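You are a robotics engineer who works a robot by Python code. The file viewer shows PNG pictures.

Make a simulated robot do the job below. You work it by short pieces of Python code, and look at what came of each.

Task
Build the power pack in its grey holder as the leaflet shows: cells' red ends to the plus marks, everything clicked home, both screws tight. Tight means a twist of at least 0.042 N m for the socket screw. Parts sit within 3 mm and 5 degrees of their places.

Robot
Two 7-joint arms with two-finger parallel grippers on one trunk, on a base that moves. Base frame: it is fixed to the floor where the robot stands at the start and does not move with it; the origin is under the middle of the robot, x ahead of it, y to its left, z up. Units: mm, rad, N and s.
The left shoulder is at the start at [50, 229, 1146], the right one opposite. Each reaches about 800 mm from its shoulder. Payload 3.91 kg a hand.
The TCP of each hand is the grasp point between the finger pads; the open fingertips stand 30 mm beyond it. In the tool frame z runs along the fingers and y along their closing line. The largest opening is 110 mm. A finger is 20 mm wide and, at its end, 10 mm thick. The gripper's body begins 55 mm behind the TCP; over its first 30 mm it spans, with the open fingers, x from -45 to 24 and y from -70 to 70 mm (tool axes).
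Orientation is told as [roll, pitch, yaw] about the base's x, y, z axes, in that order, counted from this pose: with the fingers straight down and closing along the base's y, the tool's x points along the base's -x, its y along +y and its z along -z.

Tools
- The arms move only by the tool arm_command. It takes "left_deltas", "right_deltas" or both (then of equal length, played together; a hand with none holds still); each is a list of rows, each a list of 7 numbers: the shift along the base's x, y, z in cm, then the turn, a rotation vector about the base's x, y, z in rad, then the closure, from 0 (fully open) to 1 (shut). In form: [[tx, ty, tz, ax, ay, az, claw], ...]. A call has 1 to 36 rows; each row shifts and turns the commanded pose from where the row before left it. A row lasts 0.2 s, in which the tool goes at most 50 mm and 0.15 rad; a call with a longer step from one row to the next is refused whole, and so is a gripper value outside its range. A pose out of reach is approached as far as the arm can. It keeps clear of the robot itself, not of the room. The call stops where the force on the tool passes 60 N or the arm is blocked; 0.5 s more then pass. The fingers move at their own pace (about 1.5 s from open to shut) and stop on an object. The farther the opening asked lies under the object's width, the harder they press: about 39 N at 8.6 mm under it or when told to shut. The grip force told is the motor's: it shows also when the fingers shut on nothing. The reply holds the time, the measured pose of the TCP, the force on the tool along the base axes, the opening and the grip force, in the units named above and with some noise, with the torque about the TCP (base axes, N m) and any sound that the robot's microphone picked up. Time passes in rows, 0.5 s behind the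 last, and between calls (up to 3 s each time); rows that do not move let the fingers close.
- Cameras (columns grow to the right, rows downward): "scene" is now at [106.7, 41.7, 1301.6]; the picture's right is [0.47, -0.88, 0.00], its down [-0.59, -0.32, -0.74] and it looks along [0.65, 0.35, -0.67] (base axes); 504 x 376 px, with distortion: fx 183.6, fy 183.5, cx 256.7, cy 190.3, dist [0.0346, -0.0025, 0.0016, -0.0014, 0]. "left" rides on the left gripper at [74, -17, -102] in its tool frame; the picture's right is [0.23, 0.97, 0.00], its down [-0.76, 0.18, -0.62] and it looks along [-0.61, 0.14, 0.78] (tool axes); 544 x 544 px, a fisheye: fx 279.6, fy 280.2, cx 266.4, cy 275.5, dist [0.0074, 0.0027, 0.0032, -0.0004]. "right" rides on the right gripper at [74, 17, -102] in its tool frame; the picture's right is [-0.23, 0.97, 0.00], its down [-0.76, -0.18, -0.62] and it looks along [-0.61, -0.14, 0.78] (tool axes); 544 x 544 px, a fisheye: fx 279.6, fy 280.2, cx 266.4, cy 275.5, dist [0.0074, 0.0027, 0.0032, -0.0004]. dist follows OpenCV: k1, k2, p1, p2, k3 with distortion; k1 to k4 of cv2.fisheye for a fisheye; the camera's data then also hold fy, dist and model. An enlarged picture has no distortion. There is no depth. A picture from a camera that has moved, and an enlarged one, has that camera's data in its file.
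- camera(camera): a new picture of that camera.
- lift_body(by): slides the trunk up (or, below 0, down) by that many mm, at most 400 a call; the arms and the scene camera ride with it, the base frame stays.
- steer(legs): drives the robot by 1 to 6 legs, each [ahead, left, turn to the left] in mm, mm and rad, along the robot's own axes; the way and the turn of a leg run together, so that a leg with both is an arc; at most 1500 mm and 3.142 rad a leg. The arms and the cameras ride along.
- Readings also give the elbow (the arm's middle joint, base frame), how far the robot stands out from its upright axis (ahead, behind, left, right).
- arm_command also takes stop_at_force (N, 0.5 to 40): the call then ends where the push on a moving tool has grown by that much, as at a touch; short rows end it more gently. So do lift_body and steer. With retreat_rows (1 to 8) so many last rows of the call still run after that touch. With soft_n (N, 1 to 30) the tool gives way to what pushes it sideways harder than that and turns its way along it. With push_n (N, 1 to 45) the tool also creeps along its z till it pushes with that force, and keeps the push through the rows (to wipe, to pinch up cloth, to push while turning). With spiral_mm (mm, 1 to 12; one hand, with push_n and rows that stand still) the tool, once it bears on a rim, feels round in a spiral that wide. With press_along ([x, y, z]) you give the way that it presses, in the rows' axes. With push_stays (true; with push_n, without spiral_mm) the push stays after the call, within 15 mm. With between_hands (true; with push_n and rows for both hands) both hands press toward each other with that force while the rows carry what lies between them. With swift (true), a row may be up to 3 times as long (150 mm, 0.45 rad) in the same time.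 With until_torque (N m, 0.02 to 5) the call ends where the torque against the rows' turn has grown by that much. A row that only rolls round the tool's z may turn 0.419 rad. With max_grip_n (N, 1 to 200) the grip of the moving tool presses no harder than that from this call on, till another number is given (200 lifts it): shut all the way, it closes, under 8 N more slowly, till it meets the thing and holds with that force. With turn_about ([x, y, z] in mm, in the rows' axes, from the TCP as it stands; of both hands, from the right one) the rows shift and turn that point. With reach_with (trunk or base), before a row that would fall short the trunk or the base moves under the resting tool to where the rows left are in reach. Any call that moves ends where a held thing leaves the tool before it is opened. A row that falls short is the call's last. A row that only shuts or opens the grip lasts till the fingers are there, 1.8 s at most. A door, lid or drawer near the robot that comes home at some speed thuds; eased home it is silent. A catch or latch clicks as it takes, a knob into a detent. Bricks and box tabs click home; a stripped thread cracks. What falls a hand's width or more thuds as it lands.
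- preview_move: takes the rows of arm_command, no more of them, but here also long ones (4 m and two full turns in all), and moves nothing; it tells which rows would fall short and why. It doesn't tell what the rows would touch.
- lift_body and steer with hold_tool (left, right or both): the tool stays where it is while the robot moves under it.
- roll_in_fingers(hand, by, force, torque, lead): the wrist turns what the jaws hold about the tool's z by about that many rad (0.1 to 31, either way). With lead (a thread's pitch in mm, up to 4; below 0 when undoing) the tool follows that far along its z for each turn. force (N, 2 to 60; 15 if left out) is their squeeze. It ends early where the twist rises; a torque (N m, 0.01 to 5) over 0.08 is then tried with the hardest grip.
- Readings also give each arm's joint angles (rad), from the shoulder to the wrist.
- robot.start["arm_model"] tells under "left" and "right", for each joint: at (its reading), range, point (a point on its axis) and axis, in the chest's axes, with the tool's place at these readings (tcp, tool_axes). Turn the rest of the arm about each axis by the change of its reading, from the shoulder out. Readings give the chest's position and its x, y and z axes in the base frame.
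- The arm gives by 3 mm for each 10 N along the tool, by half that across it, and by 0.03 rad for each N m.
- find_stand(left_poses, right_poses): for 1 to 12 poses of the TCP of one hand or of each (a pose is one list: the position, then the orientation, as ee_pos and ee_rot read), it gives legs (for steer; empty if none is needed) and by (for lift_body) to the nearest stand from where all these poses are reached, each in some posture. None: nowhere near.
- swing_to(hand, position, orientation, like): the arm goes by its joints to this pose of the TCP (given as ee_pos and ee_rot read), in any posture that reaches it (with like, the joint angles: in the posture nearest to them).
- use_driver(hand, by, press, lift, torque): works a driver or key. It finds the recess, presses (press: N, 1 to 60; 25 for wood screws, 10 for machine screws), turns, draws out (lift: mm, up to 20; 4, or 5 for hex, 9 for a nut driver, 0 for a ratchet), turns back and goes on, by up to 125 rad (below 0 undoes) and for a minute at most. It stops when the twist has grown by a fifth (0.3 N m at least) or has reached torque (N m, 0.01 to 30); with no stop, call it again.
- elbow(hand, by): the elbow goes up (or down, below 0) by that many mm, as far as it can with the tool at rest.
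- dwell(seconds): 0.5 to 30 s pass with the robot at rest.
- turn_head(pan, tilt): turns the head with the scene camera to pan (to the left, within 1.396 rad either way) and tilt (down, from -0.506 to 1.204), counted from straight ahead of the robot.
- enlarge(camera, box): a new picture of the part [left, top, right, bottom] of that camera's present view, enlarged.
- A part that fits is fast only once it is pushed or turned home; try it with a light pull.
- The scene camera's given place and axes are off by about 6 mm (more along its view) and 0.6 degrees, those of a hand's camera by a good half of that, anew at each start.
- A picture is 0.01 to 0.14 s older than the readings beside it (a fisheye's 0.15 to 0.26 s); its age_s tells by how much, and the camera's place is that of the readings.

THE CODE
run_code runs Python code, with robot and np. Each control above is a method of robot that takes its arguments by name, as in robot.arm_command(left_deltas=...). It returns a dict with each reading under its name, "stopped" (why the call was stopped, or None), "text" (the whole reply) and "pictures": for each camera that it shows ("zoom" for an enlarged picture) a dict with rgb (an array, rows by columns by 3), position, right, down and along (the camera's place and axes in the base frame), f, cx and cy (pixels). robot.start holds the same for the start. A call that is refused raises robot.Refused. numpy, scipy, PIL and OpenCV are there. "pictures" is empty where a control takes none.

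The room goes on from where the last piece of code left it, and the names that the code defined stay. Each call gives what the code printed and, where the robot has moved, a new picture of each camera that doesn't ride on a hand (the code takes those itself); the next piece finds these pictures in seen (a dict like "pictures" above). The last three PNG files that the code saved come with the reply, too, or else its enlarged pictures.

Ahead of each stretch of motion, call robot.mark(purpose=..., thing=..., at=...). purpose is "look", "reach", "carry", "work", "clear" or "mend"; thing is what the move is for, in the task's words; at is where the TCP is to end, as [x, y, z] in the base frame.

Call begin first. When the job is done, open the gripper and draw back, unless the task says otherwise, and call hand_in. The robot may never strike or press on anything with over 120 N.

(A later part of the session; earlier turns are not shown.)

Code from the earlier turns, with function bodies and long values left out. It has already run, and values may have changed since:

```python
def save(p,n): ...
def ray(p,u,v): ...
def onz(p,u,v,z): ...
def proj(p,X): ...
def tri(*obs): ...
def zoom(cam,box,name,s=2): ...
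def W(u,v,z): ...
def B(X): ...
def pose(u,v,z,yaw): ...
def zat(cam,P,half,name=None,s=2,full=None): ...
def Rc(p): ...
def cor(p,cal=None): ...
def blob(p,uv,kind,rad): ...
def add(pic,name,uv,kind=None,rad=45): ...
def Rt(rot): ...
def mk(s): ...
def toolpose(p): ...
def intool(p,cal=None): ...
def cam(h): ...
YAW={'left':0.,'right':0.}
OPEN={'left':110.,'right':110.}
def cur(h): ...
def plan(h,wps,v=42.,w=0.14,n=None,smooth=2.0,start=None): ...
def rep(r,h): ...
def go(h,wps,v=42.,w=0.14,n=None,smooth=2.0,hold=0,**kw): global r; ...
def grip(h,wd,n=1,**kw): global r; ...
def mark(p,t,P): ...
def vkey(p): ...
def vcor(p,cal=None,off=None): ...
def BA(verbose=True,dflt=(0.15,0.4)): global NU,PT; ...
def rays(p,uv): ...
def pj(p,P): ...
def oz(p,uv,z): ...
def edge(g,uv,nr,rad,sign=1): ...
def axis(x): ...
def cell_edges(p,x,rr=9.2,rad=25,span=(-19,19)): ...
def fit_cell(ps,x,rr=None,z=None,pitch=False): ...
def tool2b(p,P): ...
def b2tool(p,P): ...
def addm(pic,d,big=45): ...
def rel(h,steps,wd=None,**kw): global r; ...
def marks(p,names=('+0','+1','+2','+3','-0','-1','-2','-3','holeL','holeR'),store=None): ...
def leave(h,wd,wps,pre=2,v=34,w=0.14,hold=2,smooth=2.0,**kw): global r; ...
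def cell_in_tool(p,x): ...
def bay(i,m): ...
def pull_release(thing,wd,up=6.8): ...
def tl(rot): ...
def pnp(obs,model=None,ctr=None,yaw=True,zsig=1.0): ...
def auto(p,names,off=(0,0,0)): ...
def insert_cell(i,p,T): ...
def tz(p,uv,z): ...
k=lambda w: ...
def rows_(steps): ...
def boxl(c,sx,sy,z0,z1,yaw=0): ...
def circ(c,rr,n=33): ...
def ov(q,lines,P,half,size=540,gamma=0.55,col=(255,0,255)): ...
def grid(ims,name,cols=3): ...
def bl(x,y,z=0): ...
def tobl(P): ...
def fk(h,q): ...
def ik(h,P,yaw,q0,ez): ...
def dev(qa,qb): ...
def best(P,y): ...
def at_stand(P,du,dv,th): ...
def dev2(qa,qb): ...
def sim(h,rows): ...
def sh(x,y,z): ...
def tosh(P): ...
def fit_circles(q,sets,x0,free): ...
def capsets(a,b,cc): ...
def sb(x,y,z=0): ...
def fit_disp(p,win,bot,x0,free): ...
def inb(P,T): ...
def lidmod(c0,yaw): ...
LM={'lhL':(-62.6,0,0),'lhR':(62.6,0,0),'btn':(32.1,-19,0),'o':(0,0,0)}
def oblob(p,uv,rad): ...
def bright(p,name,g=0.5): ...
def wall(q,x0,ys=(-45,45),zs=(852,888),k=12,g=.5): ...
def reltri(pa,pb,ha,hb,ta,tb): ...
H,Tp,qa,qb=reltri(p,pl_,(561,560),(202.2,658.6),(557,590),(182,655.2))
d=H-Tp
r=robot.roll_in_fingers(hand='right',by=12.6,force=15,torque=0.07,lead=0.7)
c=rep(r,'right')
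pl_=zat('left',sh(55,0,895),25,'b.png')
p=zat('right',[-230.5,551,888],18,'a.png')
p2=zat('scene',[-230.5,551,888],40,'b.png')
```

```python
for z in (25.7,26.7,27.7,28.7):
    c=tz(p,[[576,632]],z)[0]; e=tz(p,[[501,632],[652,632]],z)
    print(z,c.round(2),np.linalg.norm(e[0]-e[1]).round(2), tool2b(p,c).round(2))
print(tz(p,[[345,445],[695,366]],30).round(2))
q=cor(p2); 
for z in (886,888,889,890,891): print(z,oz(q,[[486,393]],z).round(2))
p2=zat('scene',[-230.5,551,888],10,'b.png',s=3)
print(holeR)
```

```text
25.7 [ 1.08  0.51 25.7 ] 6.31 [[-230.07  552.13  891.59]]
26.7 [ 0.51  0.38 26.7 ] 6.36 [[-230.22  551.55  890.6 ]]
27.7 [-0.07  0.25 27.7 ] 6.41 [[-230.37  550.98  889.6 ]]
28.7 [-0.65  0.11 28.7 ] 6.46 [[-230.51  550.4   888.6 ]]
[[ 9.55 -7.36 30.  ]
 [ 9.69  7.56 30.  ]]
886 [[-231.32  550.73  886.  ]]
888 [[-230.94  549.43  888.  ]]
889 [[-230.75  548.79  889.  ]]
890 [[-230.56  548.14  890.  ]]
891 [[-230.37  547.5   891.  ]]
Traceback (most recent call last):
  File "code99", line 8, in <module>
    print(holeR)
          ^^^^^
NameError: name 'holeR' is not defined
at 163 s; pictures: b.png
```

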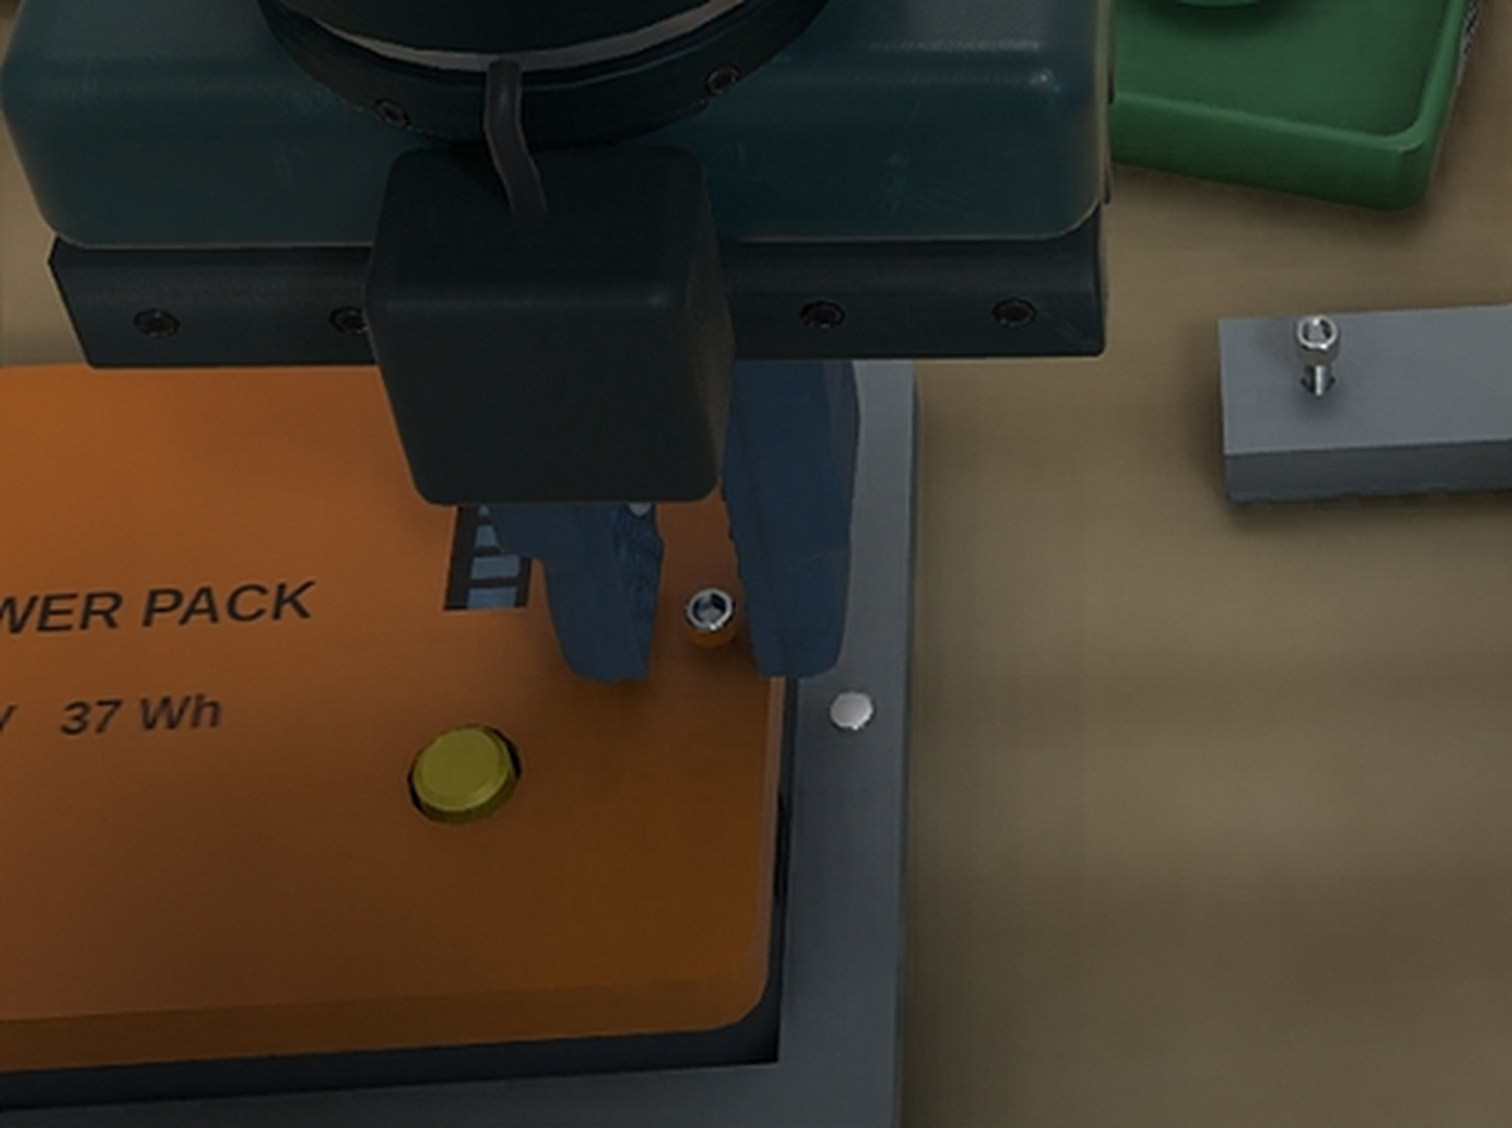

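```python
mark('work','screw',[-230.4,551.1,913.8])
r=robot.roll_in_fingers(hand='right',by=31,force=15,torque=0.07,lead=0.7)
print(r['text'])
print(cur('right'))
p=zat('right',[-230.5,551,886],18,'a.png')
p2=zat('scene',[-230.5,551,886],10,'b.png',s=3)
p3=zat('left',[-230.5,551,886],12,'c.png')
```

```text
time_s: 225.7
left_ee_pos: [373.5, 687.0, 986.1]
left_ee_rot: [-0.009, -0.003, 0.397]
left_ft_force: [0.1, -0.2, -0.5]
left_mean force: [-0.15, 0.07, -0.11]
left_wrist_torque: [-0.03, 0.02, -0.01]
left_grip_width: 17.9
left_grasp_force: 0.0
left_joint angles: [1.361, 1.114, -1.211, 1.819, 1.525, -1.751, 0.677]
left_elbow: [84.8, 748.5, 1121.0]
right_ee_pos: [417.3, 425.7, 914.1]
right_ee_rot: [-0.013, -0.003, -2.943]
right_ft_force: [0.6, -1.2, -0.1]
right_mean force: [0.24, 0.31, 0.3]
right_wrist_torque: [-0.02, -0.03, -0.02]
right_grip_width: 12.5
right_grasp_force: 0.1
right_joint angles: [1.515, 0.079, -1.642, 1.639, -1.632, 1.485, 1.77]
right_elbow: [514.9, 139.7, 1125.5]
trunk travel left (down, up): [-366.0, 137.0]
robot x, y, heading: [96.3, 213.8, 0.401]
stands out: [491.0, 295.0, 567.0, 295.0]
chest position: [94.8, 212.3, 1145.4]
chest axes: [[0.9191, 0.3941, 0.0], [-0.3941, 0.9191, 0.0], [0.0, 0.0, 1.0]]
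head pan, tilt: [-0.052, 0.798]
stops so far: 1, the hardest at 70 N
fingers rolled: 21.852
strokes: 11
stopped: the twist at the wrist rose to the torque asked for
[-229.593  550.71   914.177   -3.338   13.1     -0.002    0.014]
at 226 s; pictures: scene, a.png, b.png, c.png
```

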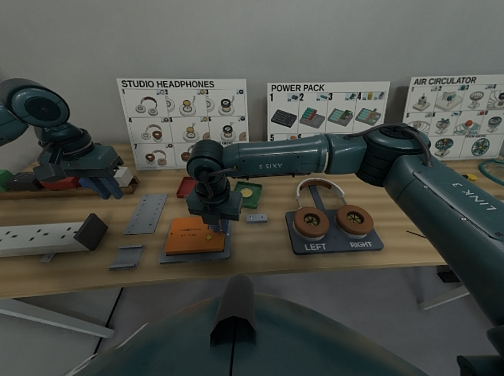

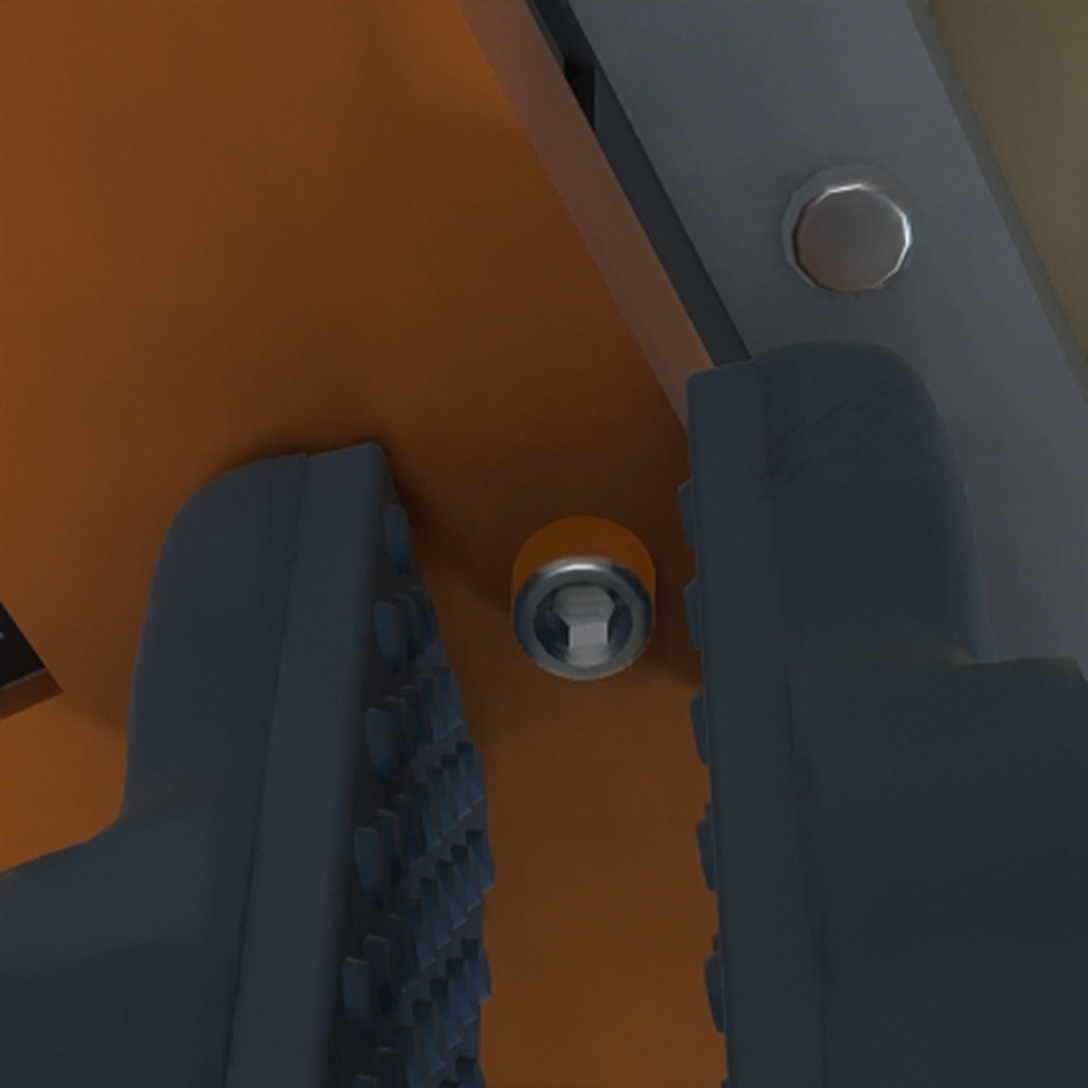

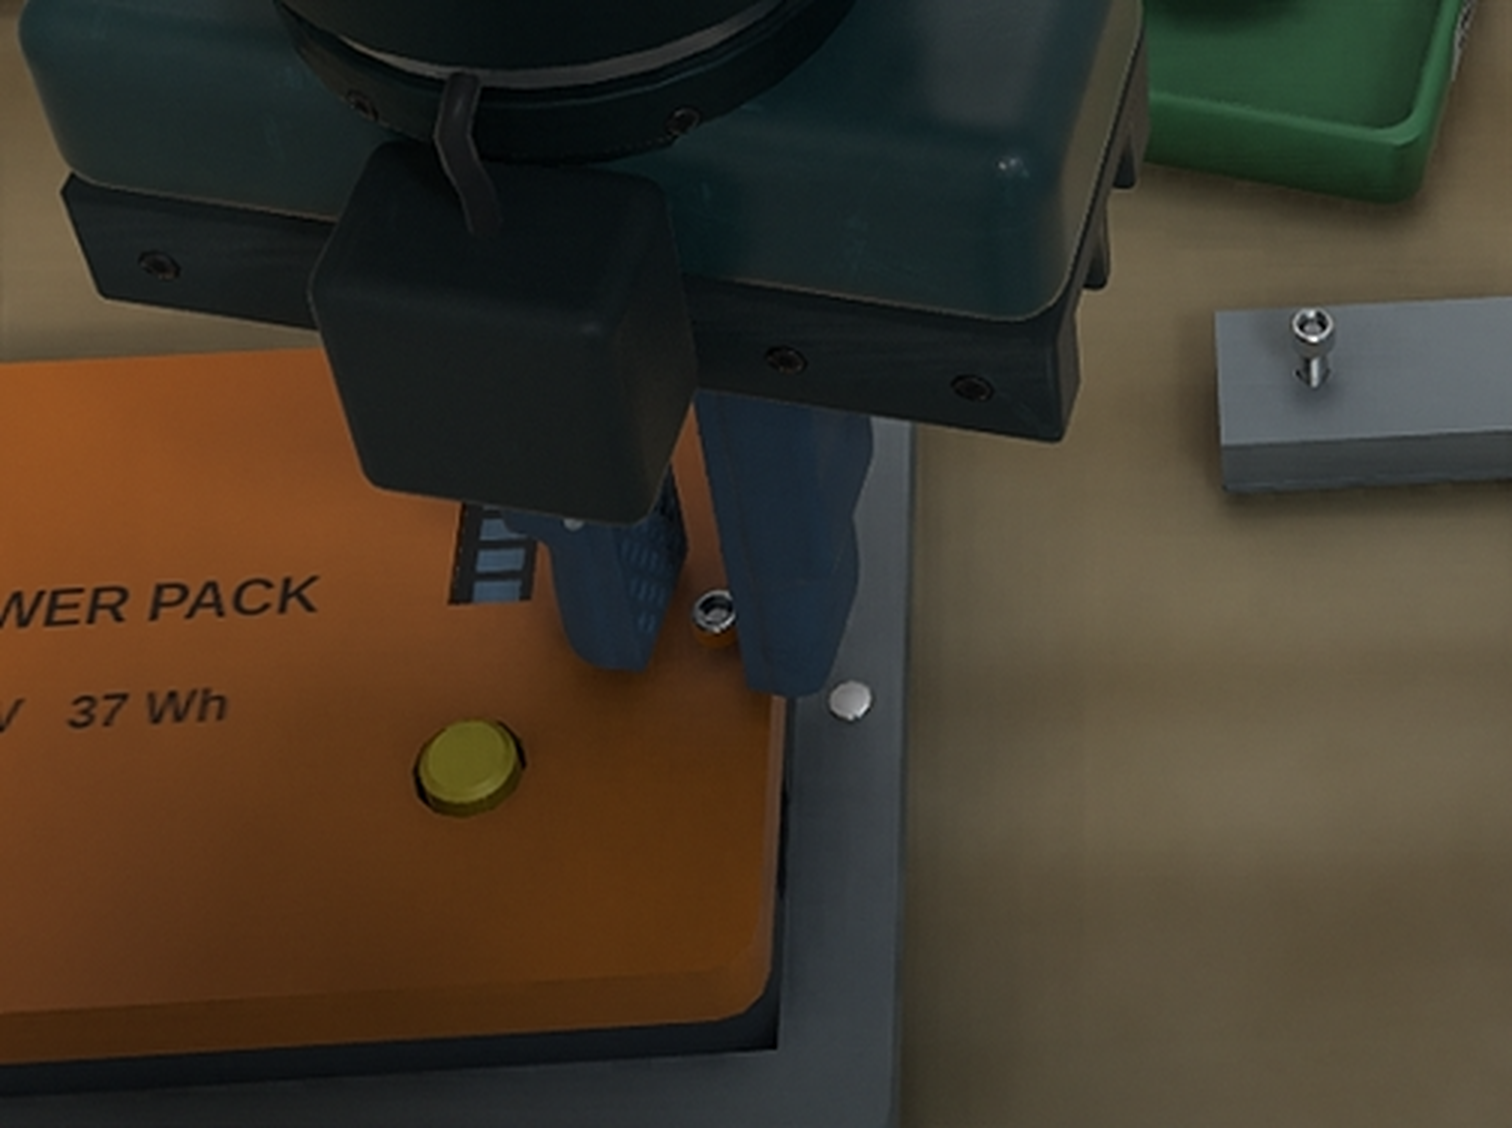

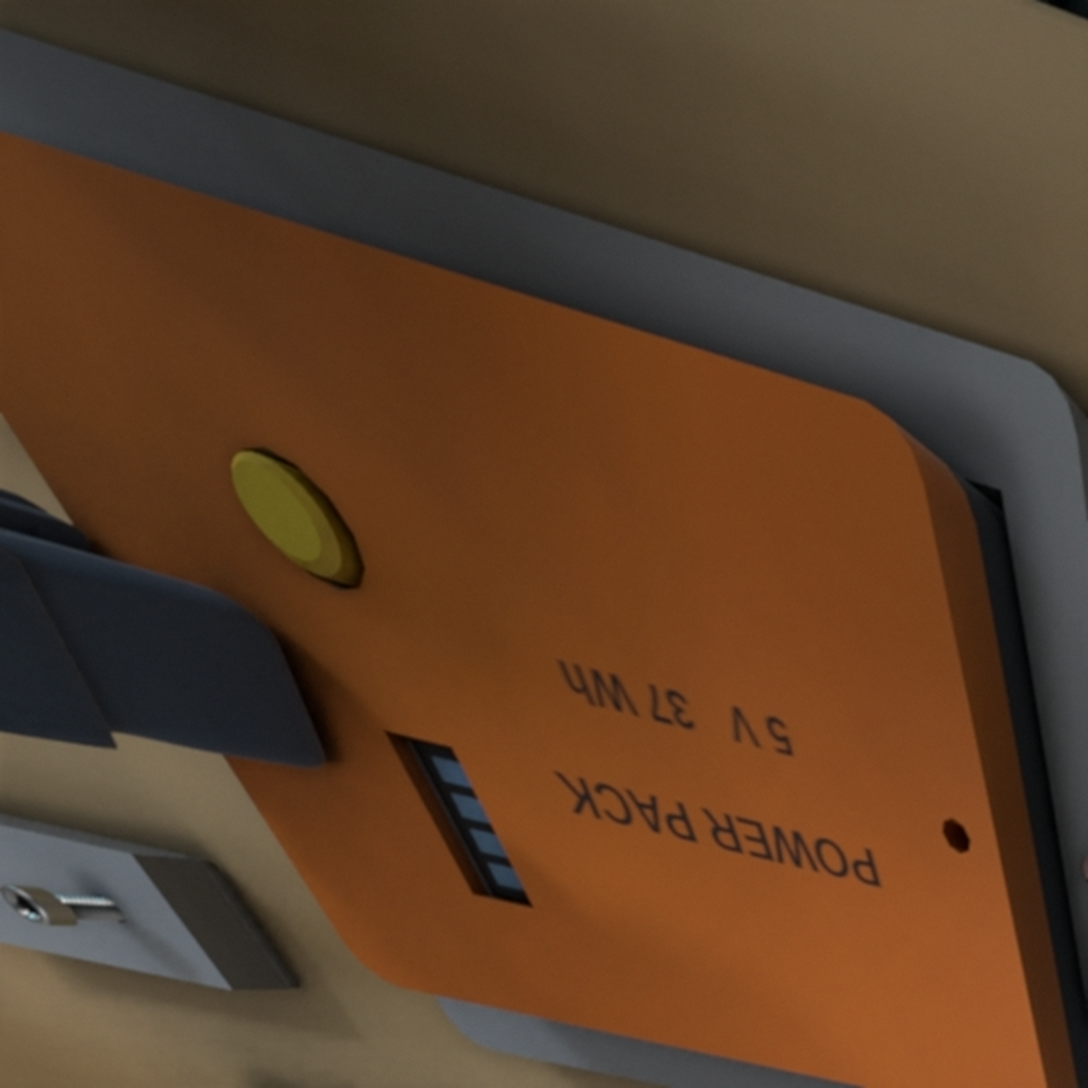

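```python
YAW['right']=-3.338; OPEN['right']=12.5
sS=zat('scene',PT['scrL'],10,'a.png',s=2)
print(PT['scrL'],pj(cor(sS),PT['scrL']))
c=cur('right')
rr,er=plan('right',[[c[0],c[1],955,c[3],20],[90,530,1005,c[3],20]],v=40)
rl,el=plan('left',[[-190,604.5,950,0,16],[-151.7,603.7,925,0,16]],v=40)
print(len(rr),len(rl))
rl=[[0]*6+[1-18/110]]*2+rl
n=max(len(rr),len(rl))+2
rr+=[[0]*6+[rr[-1][6]]]*(n-len(rr)); rl+=[[0]*6+[rl[-1][6]]]*(n-len(rl))
a=c[:3].copy(); b=cur('left')[:3]
for x,y in zip(rr,rl):
    a=a+B(np.array(x[:3])*10); b=b+B(np.array(y[:3])*10); print(a.round(1),b.round(1),round(a[0]-b[0]))
print(robot.preview_move(left_deltas=rl,right_deltas=rr)['text'])
```

```text
[-151.701  603.685  873.593] [[477.206 403.198]]
12 11
[-229.6  550.7  923.7] [-489.5  610.6  983.6] 260
[-222.2  550.2  944.3] [-489.5  610.6  983.6] 267
[-197.6  548.6  959.8] [-479.4  610.4  982.5] 282
[-161.9  546.3  965.6] [-451.1  609.8  979.3] 289
[-125.9  544.   971.2] [-412.8  609.   975. ] 287
[-89.9 541.7 976.9] [-374.5  608.3  970.7] 285
[-53.9 539.3 982.5] [-336.2  607.5  966.4] 282
[-18.  537.  988.1] [-297.8  606.7  962.1] 280
[ 18.  534.7 993.7] [-259.5  605.9  957.8] 278
[ 54.  532.3 999.4] [-221.3  605.1  953.3] 275
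[  80.6  530.6 1003.5] [-185.1  604.4  943.1] 266
[  90.  530. 1005.] [-160.2  603.9  930.5] 250
[  90.  530. 1005.] [-151.7  603.7  925. ] 242
[  90.  530. 1005.] [-151.7  603.7  925. ] 242
[  90.  530. 1005.] [-151.7  603.7  925. ] 242
every row is in reach
at 226 s; pictures: scene, a.png
```

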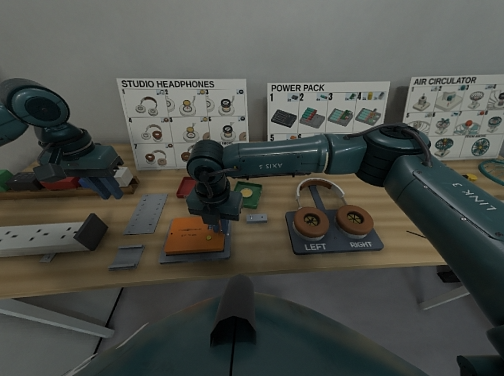

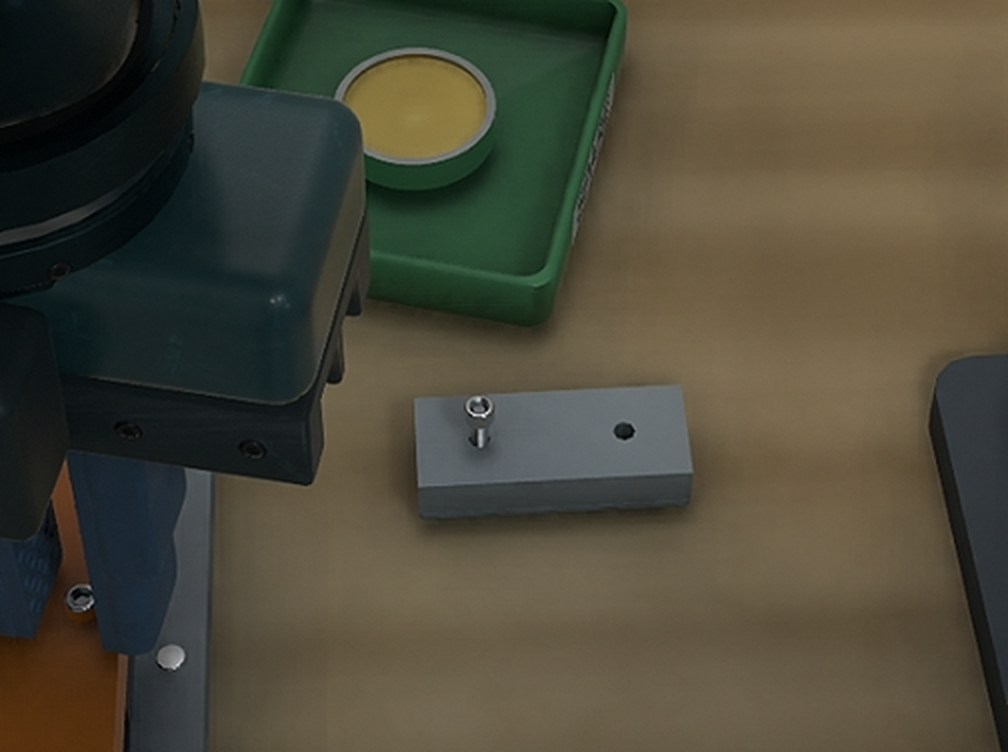

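```python
mark('reach','second screw',[-151.7,603.7,900.3])
r=robot.arm_command(left_deltas=rl,right_deltas=rr)
YAW['right']=er[3];OPEN['right']=er[4];YAW['left']=0;OPEN['left']=16
rep(r,'left');rep(r,'right')
pl=zat('left',PT['scrL']+np.array([0,0,8]),20,'a.png')
pr=zat('right',PT['scrL'],20,'b.png')
ps=zat('scene',PT['scrL']+np.array([-30,-20,0]),10,'c.png',s=3)
```

```text
left t 228.8 pose [-152.42  602.6   926.43] yaw 0.0026 tilt [ 2.  -1.1] F [-0.3  0.4 -0.7] T [ 0.02 -0.01  0.01] w 17.9 g 0.1 q [ 1.35  0.22 -1.39  1.6   1.35 -1.7   1.35] stop None ['left_mean force: [-0.12, 0.1, 0.33]', 'right_mean force: [-0.23, 0.15, -0.1]', "left joints allow a turn about the tool's z of: [4.363, -1.745]", "right joints allow a turn about the tool's z of: [1.745, -4.189]", 'stops so far: 1, the hardest at 70 N']
right t 228.8 pose [  89.73  529.28 1005.09] yaw -3.3402 tilt [ 1.2 -4.1] F [ 0.4 -0.4  0.2] T [-0.02  0.01  0.01] w 20.3 g 0.0 q [ 1.67  1.14 -1.51  2.2  -1.44  1.67  1.27] stop None ['left_mean force: [-0.12, 0.1, 0.33]', 'right_mean force: [-0.23, 0.15, -0.1]', "left joints allow a turn about the tool's z of: [4.363, -1.745]", "right joints allow a turn about the tool's z of: [1.745, -4.189]", 'stops so far: 1, the hardest at 70 N']
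at 229 s; pictures: scene, a.png, b.png, c.png
```

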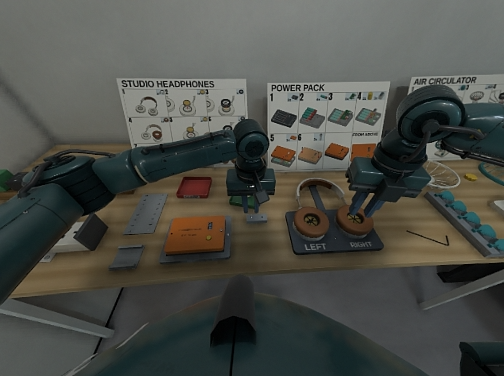

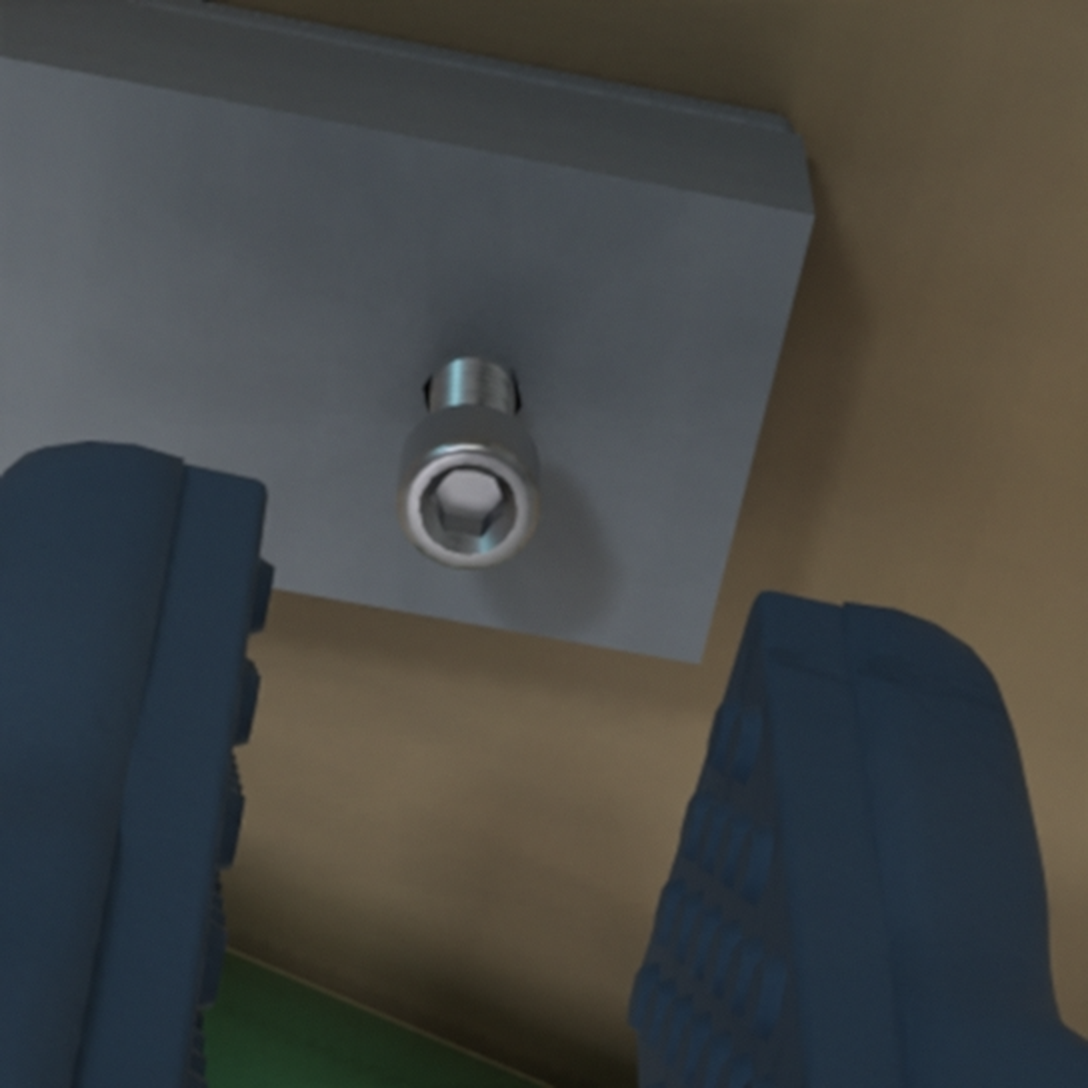

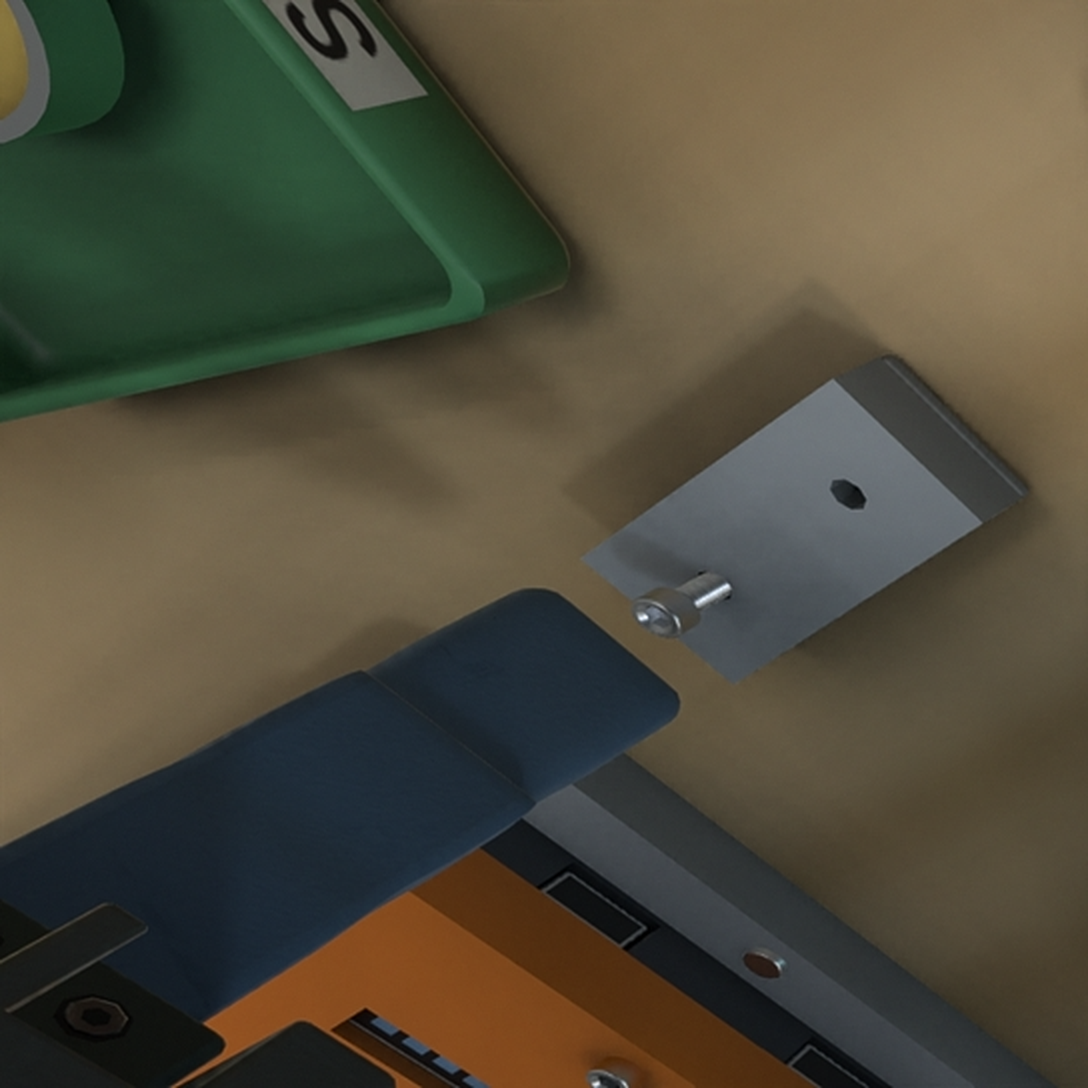

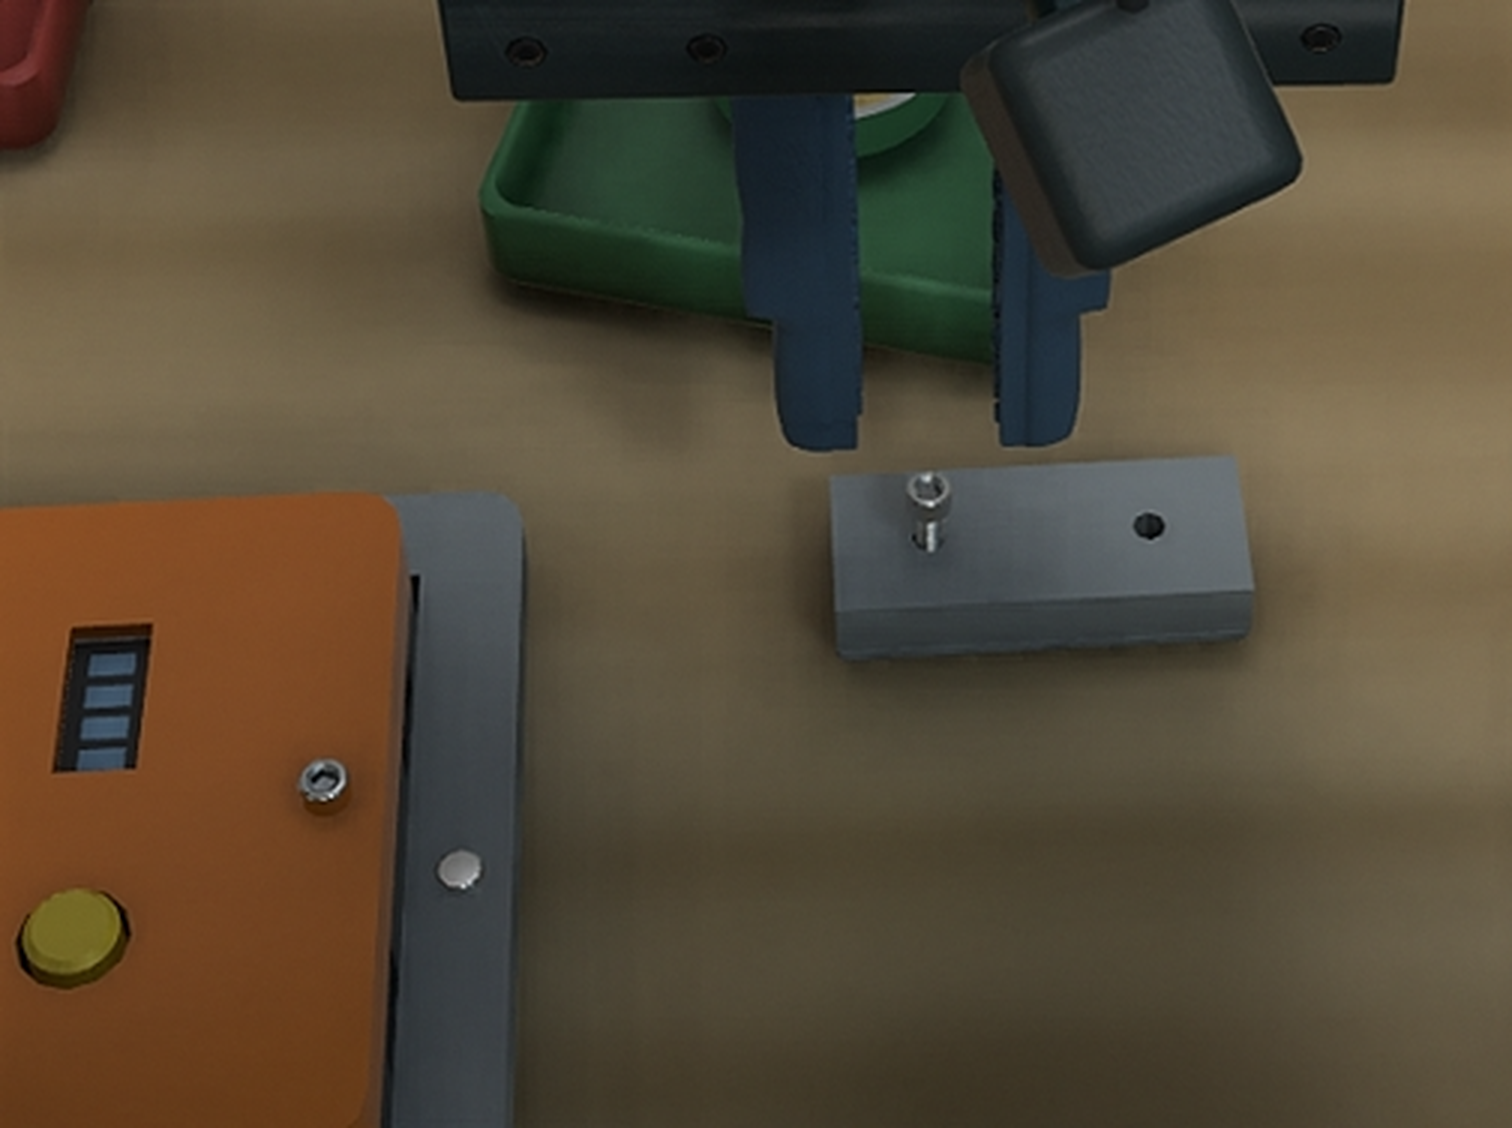

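```python
print(LM)
for z in (50,51,52,53,54):
    c=tz(pl,[[469,507]],z)[0]; e=tz(pl,[[398,507],[540,507]],z)
    print(z,c.round(2),np.linalg.norm(e[0]-e[1]).round(2), tool2b(pl,c).round(2))
for z in (872,873,874,875): print(z,oz(cor(pr),[[654,619]],z).round(2),oz(cor(ps),[[928,489]],z).round(2))
print(tz(pl,[[266,482],[757,593]],30).round(2))
s1l=zat('left',[-230.5,551,884],10,'a.png')
s1r=zat('right',[-230.5,551,884],10,'b.png',s=3)
```

```text
{'lhL': (-62.6, 0, 0), 'lhR': (62.6, 0, 0), 'btn': (32.1, -19, 0), 'o': (0, 0, 0), 'w0': (26.85, 5.75, 0), 'w1': (26.85, 28.25, 0), 'w3': (37.35, 5.75, 0), 'w2': (37.35, 28.25, 0)}
50 [ 0.83 -0.27 50.  ] 6.39 [[-152.1   601.87  876.42]]
51 [ 0.34 -0.18 51.  ] 6.43 [[-152.19  602.36  875.43]]
52 [-0.15 -0.09 52.  ] 6.47 [[-152.28  602.85  874.43]]
53 [-0.64  0.01 53.  ] 6.52 [[-152.37  603.34  873.43]]
54 [-1.12  0.1  54.  ] 6.56 [[-152.46  603.83  872.43]]
872 [[-155.03  605.11  872.  ]] [[-151.53  604.06  872.  ]]
873 [[-153.86  605.09  873.  ]] [[-151.53  603.31  873.  ]]
874 [[-152.69  605.07  874.  ]] [[-151.54  602.56  874.  ]]
875 [[-151.53  605.05  875.  ]] [[-151.54  601.81  875.  ]]
[[ 9.79 -9.96 30.  ]
 [ 9.58  9.75 30.  ]]
at 229 s; pictures: a.png, b.png
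```

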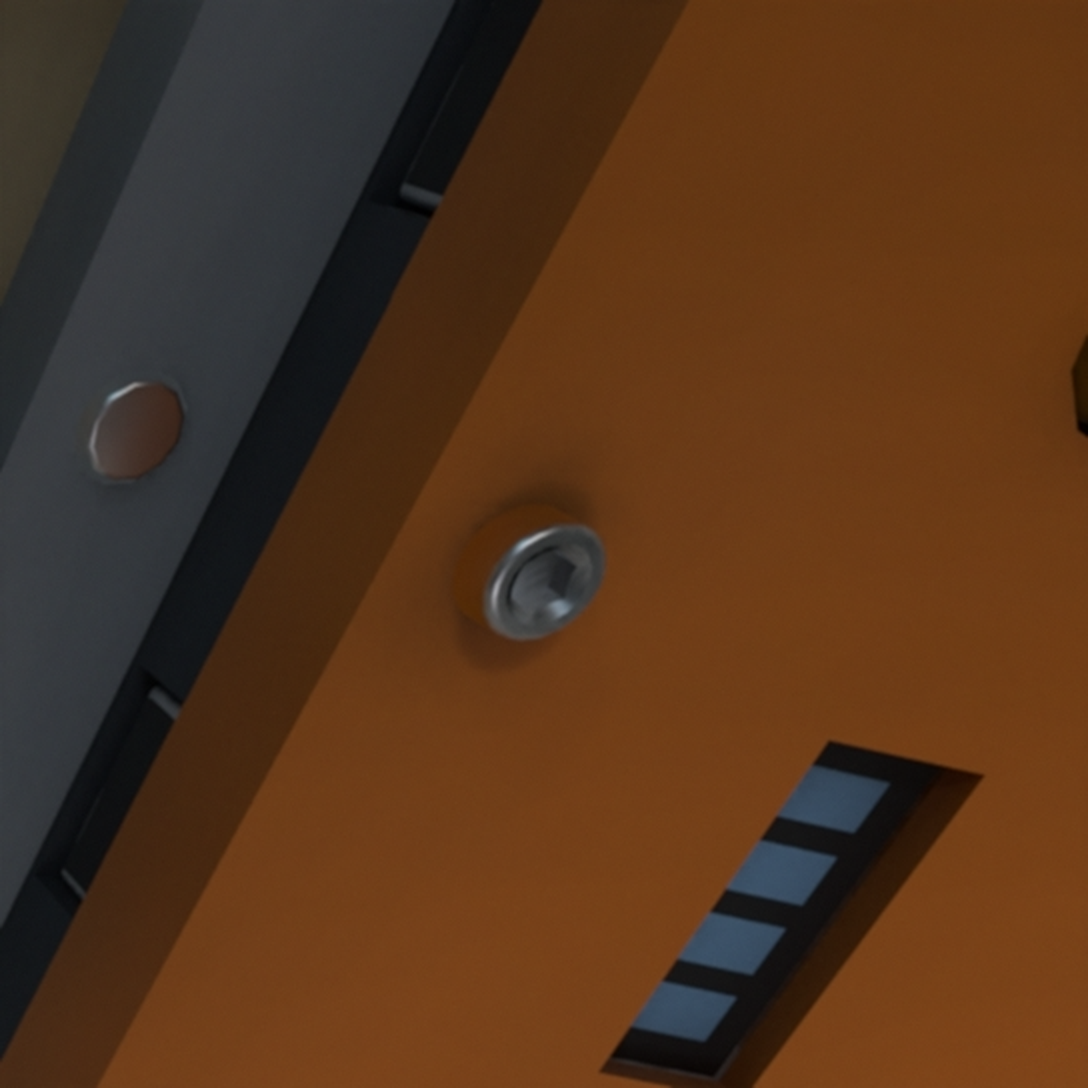

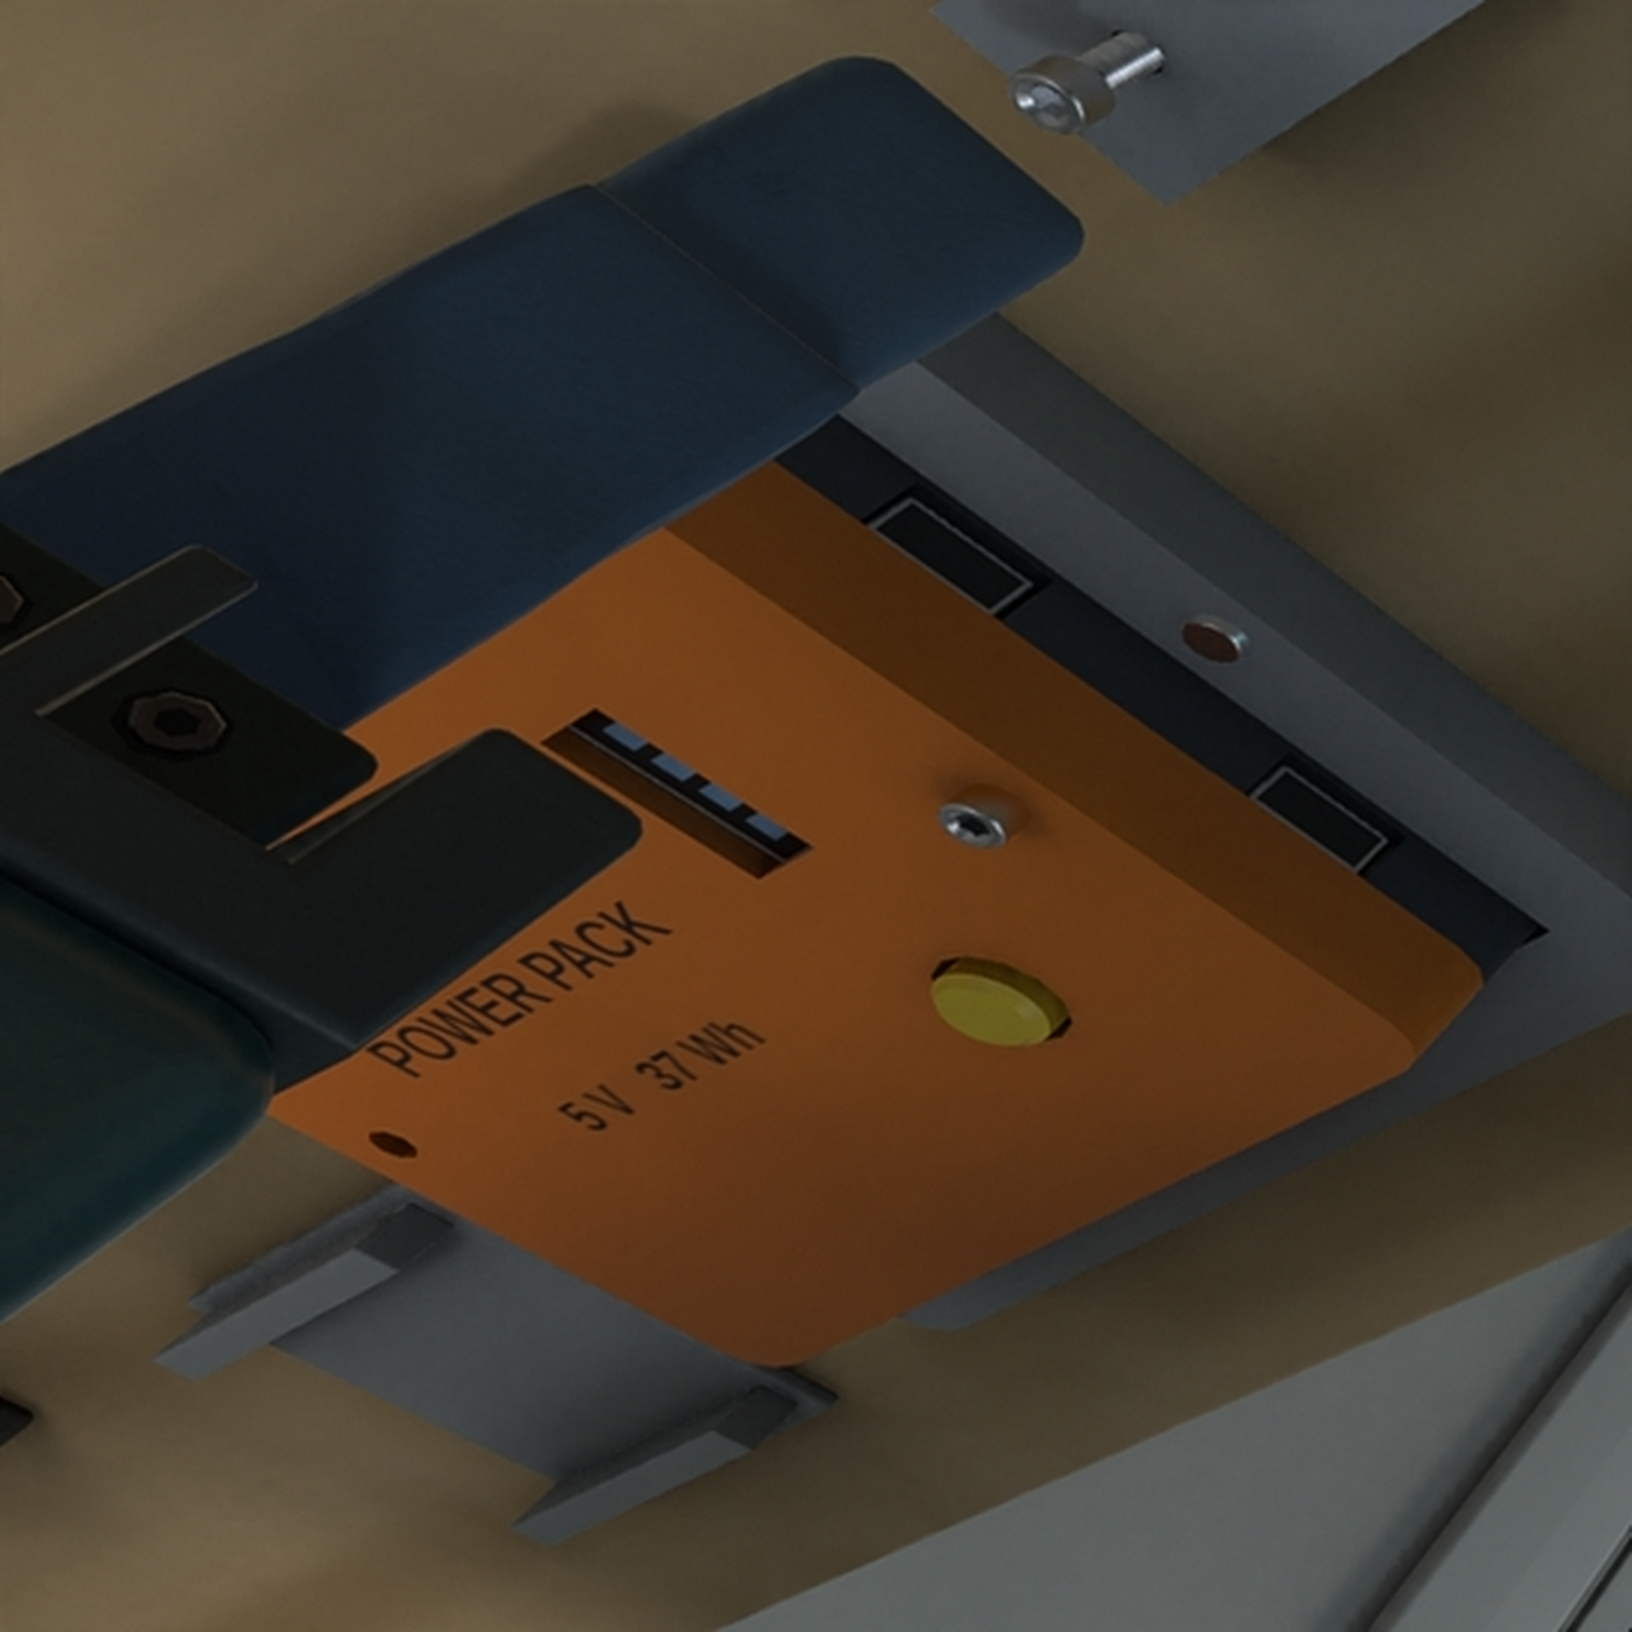

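```python
M={k:sh(v[0],v[1],882) for k,v in LM.items()}
x,T=pnp([(s1r,'lhL',(393,1144)),(s1r,'w0',(760,879)),(s1r,'w3',(813,847)),(s1r,'w2',(596,709)),(s1r,'w1',(541,743))],model=M)
for h in (3,3.5,4,4.5,5,6): print(h,pj(cor(s1r),T(M['lhR']+np.array([0,0,h]))).round(1),'seen (973,826)')
x,T=pnp([(s1l,'w0',(985,775)),(s1l,'w3',(829,741)),(s1l,'w2',(599,1071))],model=M)
for h in (3,3.5,4,4.5,5,6): print(h,pj(cor(s1l),T(M['lhR']+np.array([0,0,h]))).round(1),'seen (549,585)')
x,T=pnp([(ps,'w0',(52,772)),(ps,'w3',(136,769)),(ps,'w2',(153,624)),(ps,'w1',(71,627))],model=M)
for h in (3,3.5,4,4.5,5,6): print(h,pj(cor(ps),T(M['lhR']+np.array([0,0,h]))).round(1),'seen (323,778)')
```

```text
pnp [ 1.47  1.31  1.7  -3.65] +- [1.28 0.11 0.74 1.41] {'lhL': [-0.1, 0.9], 'w0': [-1.5, -1.5], 'w3': [-0.9, -0.2], 'w2': [0.9, 0.5], 'w1': [2.1, -0.1]}
3 [[976.2 822.5]] seen (973,826)
3.5 [[972.6 825.4]] seen (973,826)
4 [[969.1 828.4]] seen (973,826)
4.5 [[965.5 831.3]] seen (973,826)
5 [[961.9 834.2]] seen (973,826)
6 [[954.7 840.1]] seen (973,826)
pnp [ 1.8  -1.73  2.15 -2.16] +- [0.41 0.11 0.5  4.2 ] {'w0': [-2.6, -0.1], 'w3': [0.9, -0.2], 'w2': [0.3, 0.3]}
3 [[535.9 571.7]] seen (549,585)
3.5 [[540.5 574.3]] seen (549,585)
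4 [[545. 577.]] seen (549,585)
4.5 [[549.6 579.7]] seen (549,585)
5 [[554.2 582.4]] seen (549,585)
6 [[563.6 587.8]] seen (549,585)
pnp [ 1.03 -1.83  0.9  -6.34] +- [ 0.4   0.97  1.44 10.86] {'w0': [1.0, -0.3], 'w3': [-1.6, -1.3], 'w2': [-1.2, 0.4], 'w1': [2.0, 1.1]}
3 [[323.6 783.4]] seen (323,778)
3.5 [[323.1 781.3]] seen (323,778)
4 [[322.6 779.2]] seen (323,778)
4.5 [[322.1 777. ]] seen (323,778)
5 [[321.6 774.9]] seen (323,778)
6 [[320.7 770.6]] seen (323,778)
at 229 s; pictures: none, as the robot has not moved
```

```python
mark('reach','second screw',[-152.2,602.9,900.8])
rel('left',[(0.1,0.2,-9),(0,0.1,-11),(0,0,-5.3)],wd=14)
grip('left',0,max_grip_n=20)
pl2=zat('left',PT['scrL'],15,'a.png')
ps2=zat('scene',PT['scrL'],10,'c.png',s=3)
```

```text
left t 229.8 pose [-150.31  601.28  901.32] yaw 0.0023 tilt [1.5 0.7] F [-0.6 -0.5  0.8] T [-0.03 -0.01 -0.02] w 14.0 g 0.0 q [ 1.31  0.22 -1.42  1.59  1.31 -1.66  1.34] stop None ["left joints allow a turn about the tool's z of: [4.363, -1.745]", 'stops so far: 1, the hardest at 70 N']
left t 231.0 pose [-150.32  601.27  901.02] yaw 0.0024 tilt [1.5 0.8] F [0.4 0.3 0.7] T [ 0.03 -0.04  0.01] w 5.3 g 20.2 q [ 1.31  0.22 -1.42  1.59  1.31 -1.66  1.34] stop None ['left_mean force: [0.0, 0.03, 0.12]', 'right_mean force: [0.02, 0.11, -0.22]', "left joints allow a turn about the tool's z of: [4.363, -1.745]", 'stops so far: 1, the hardest at 70 N']
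at 231 s; pictures: scene, a.png, c.png
```

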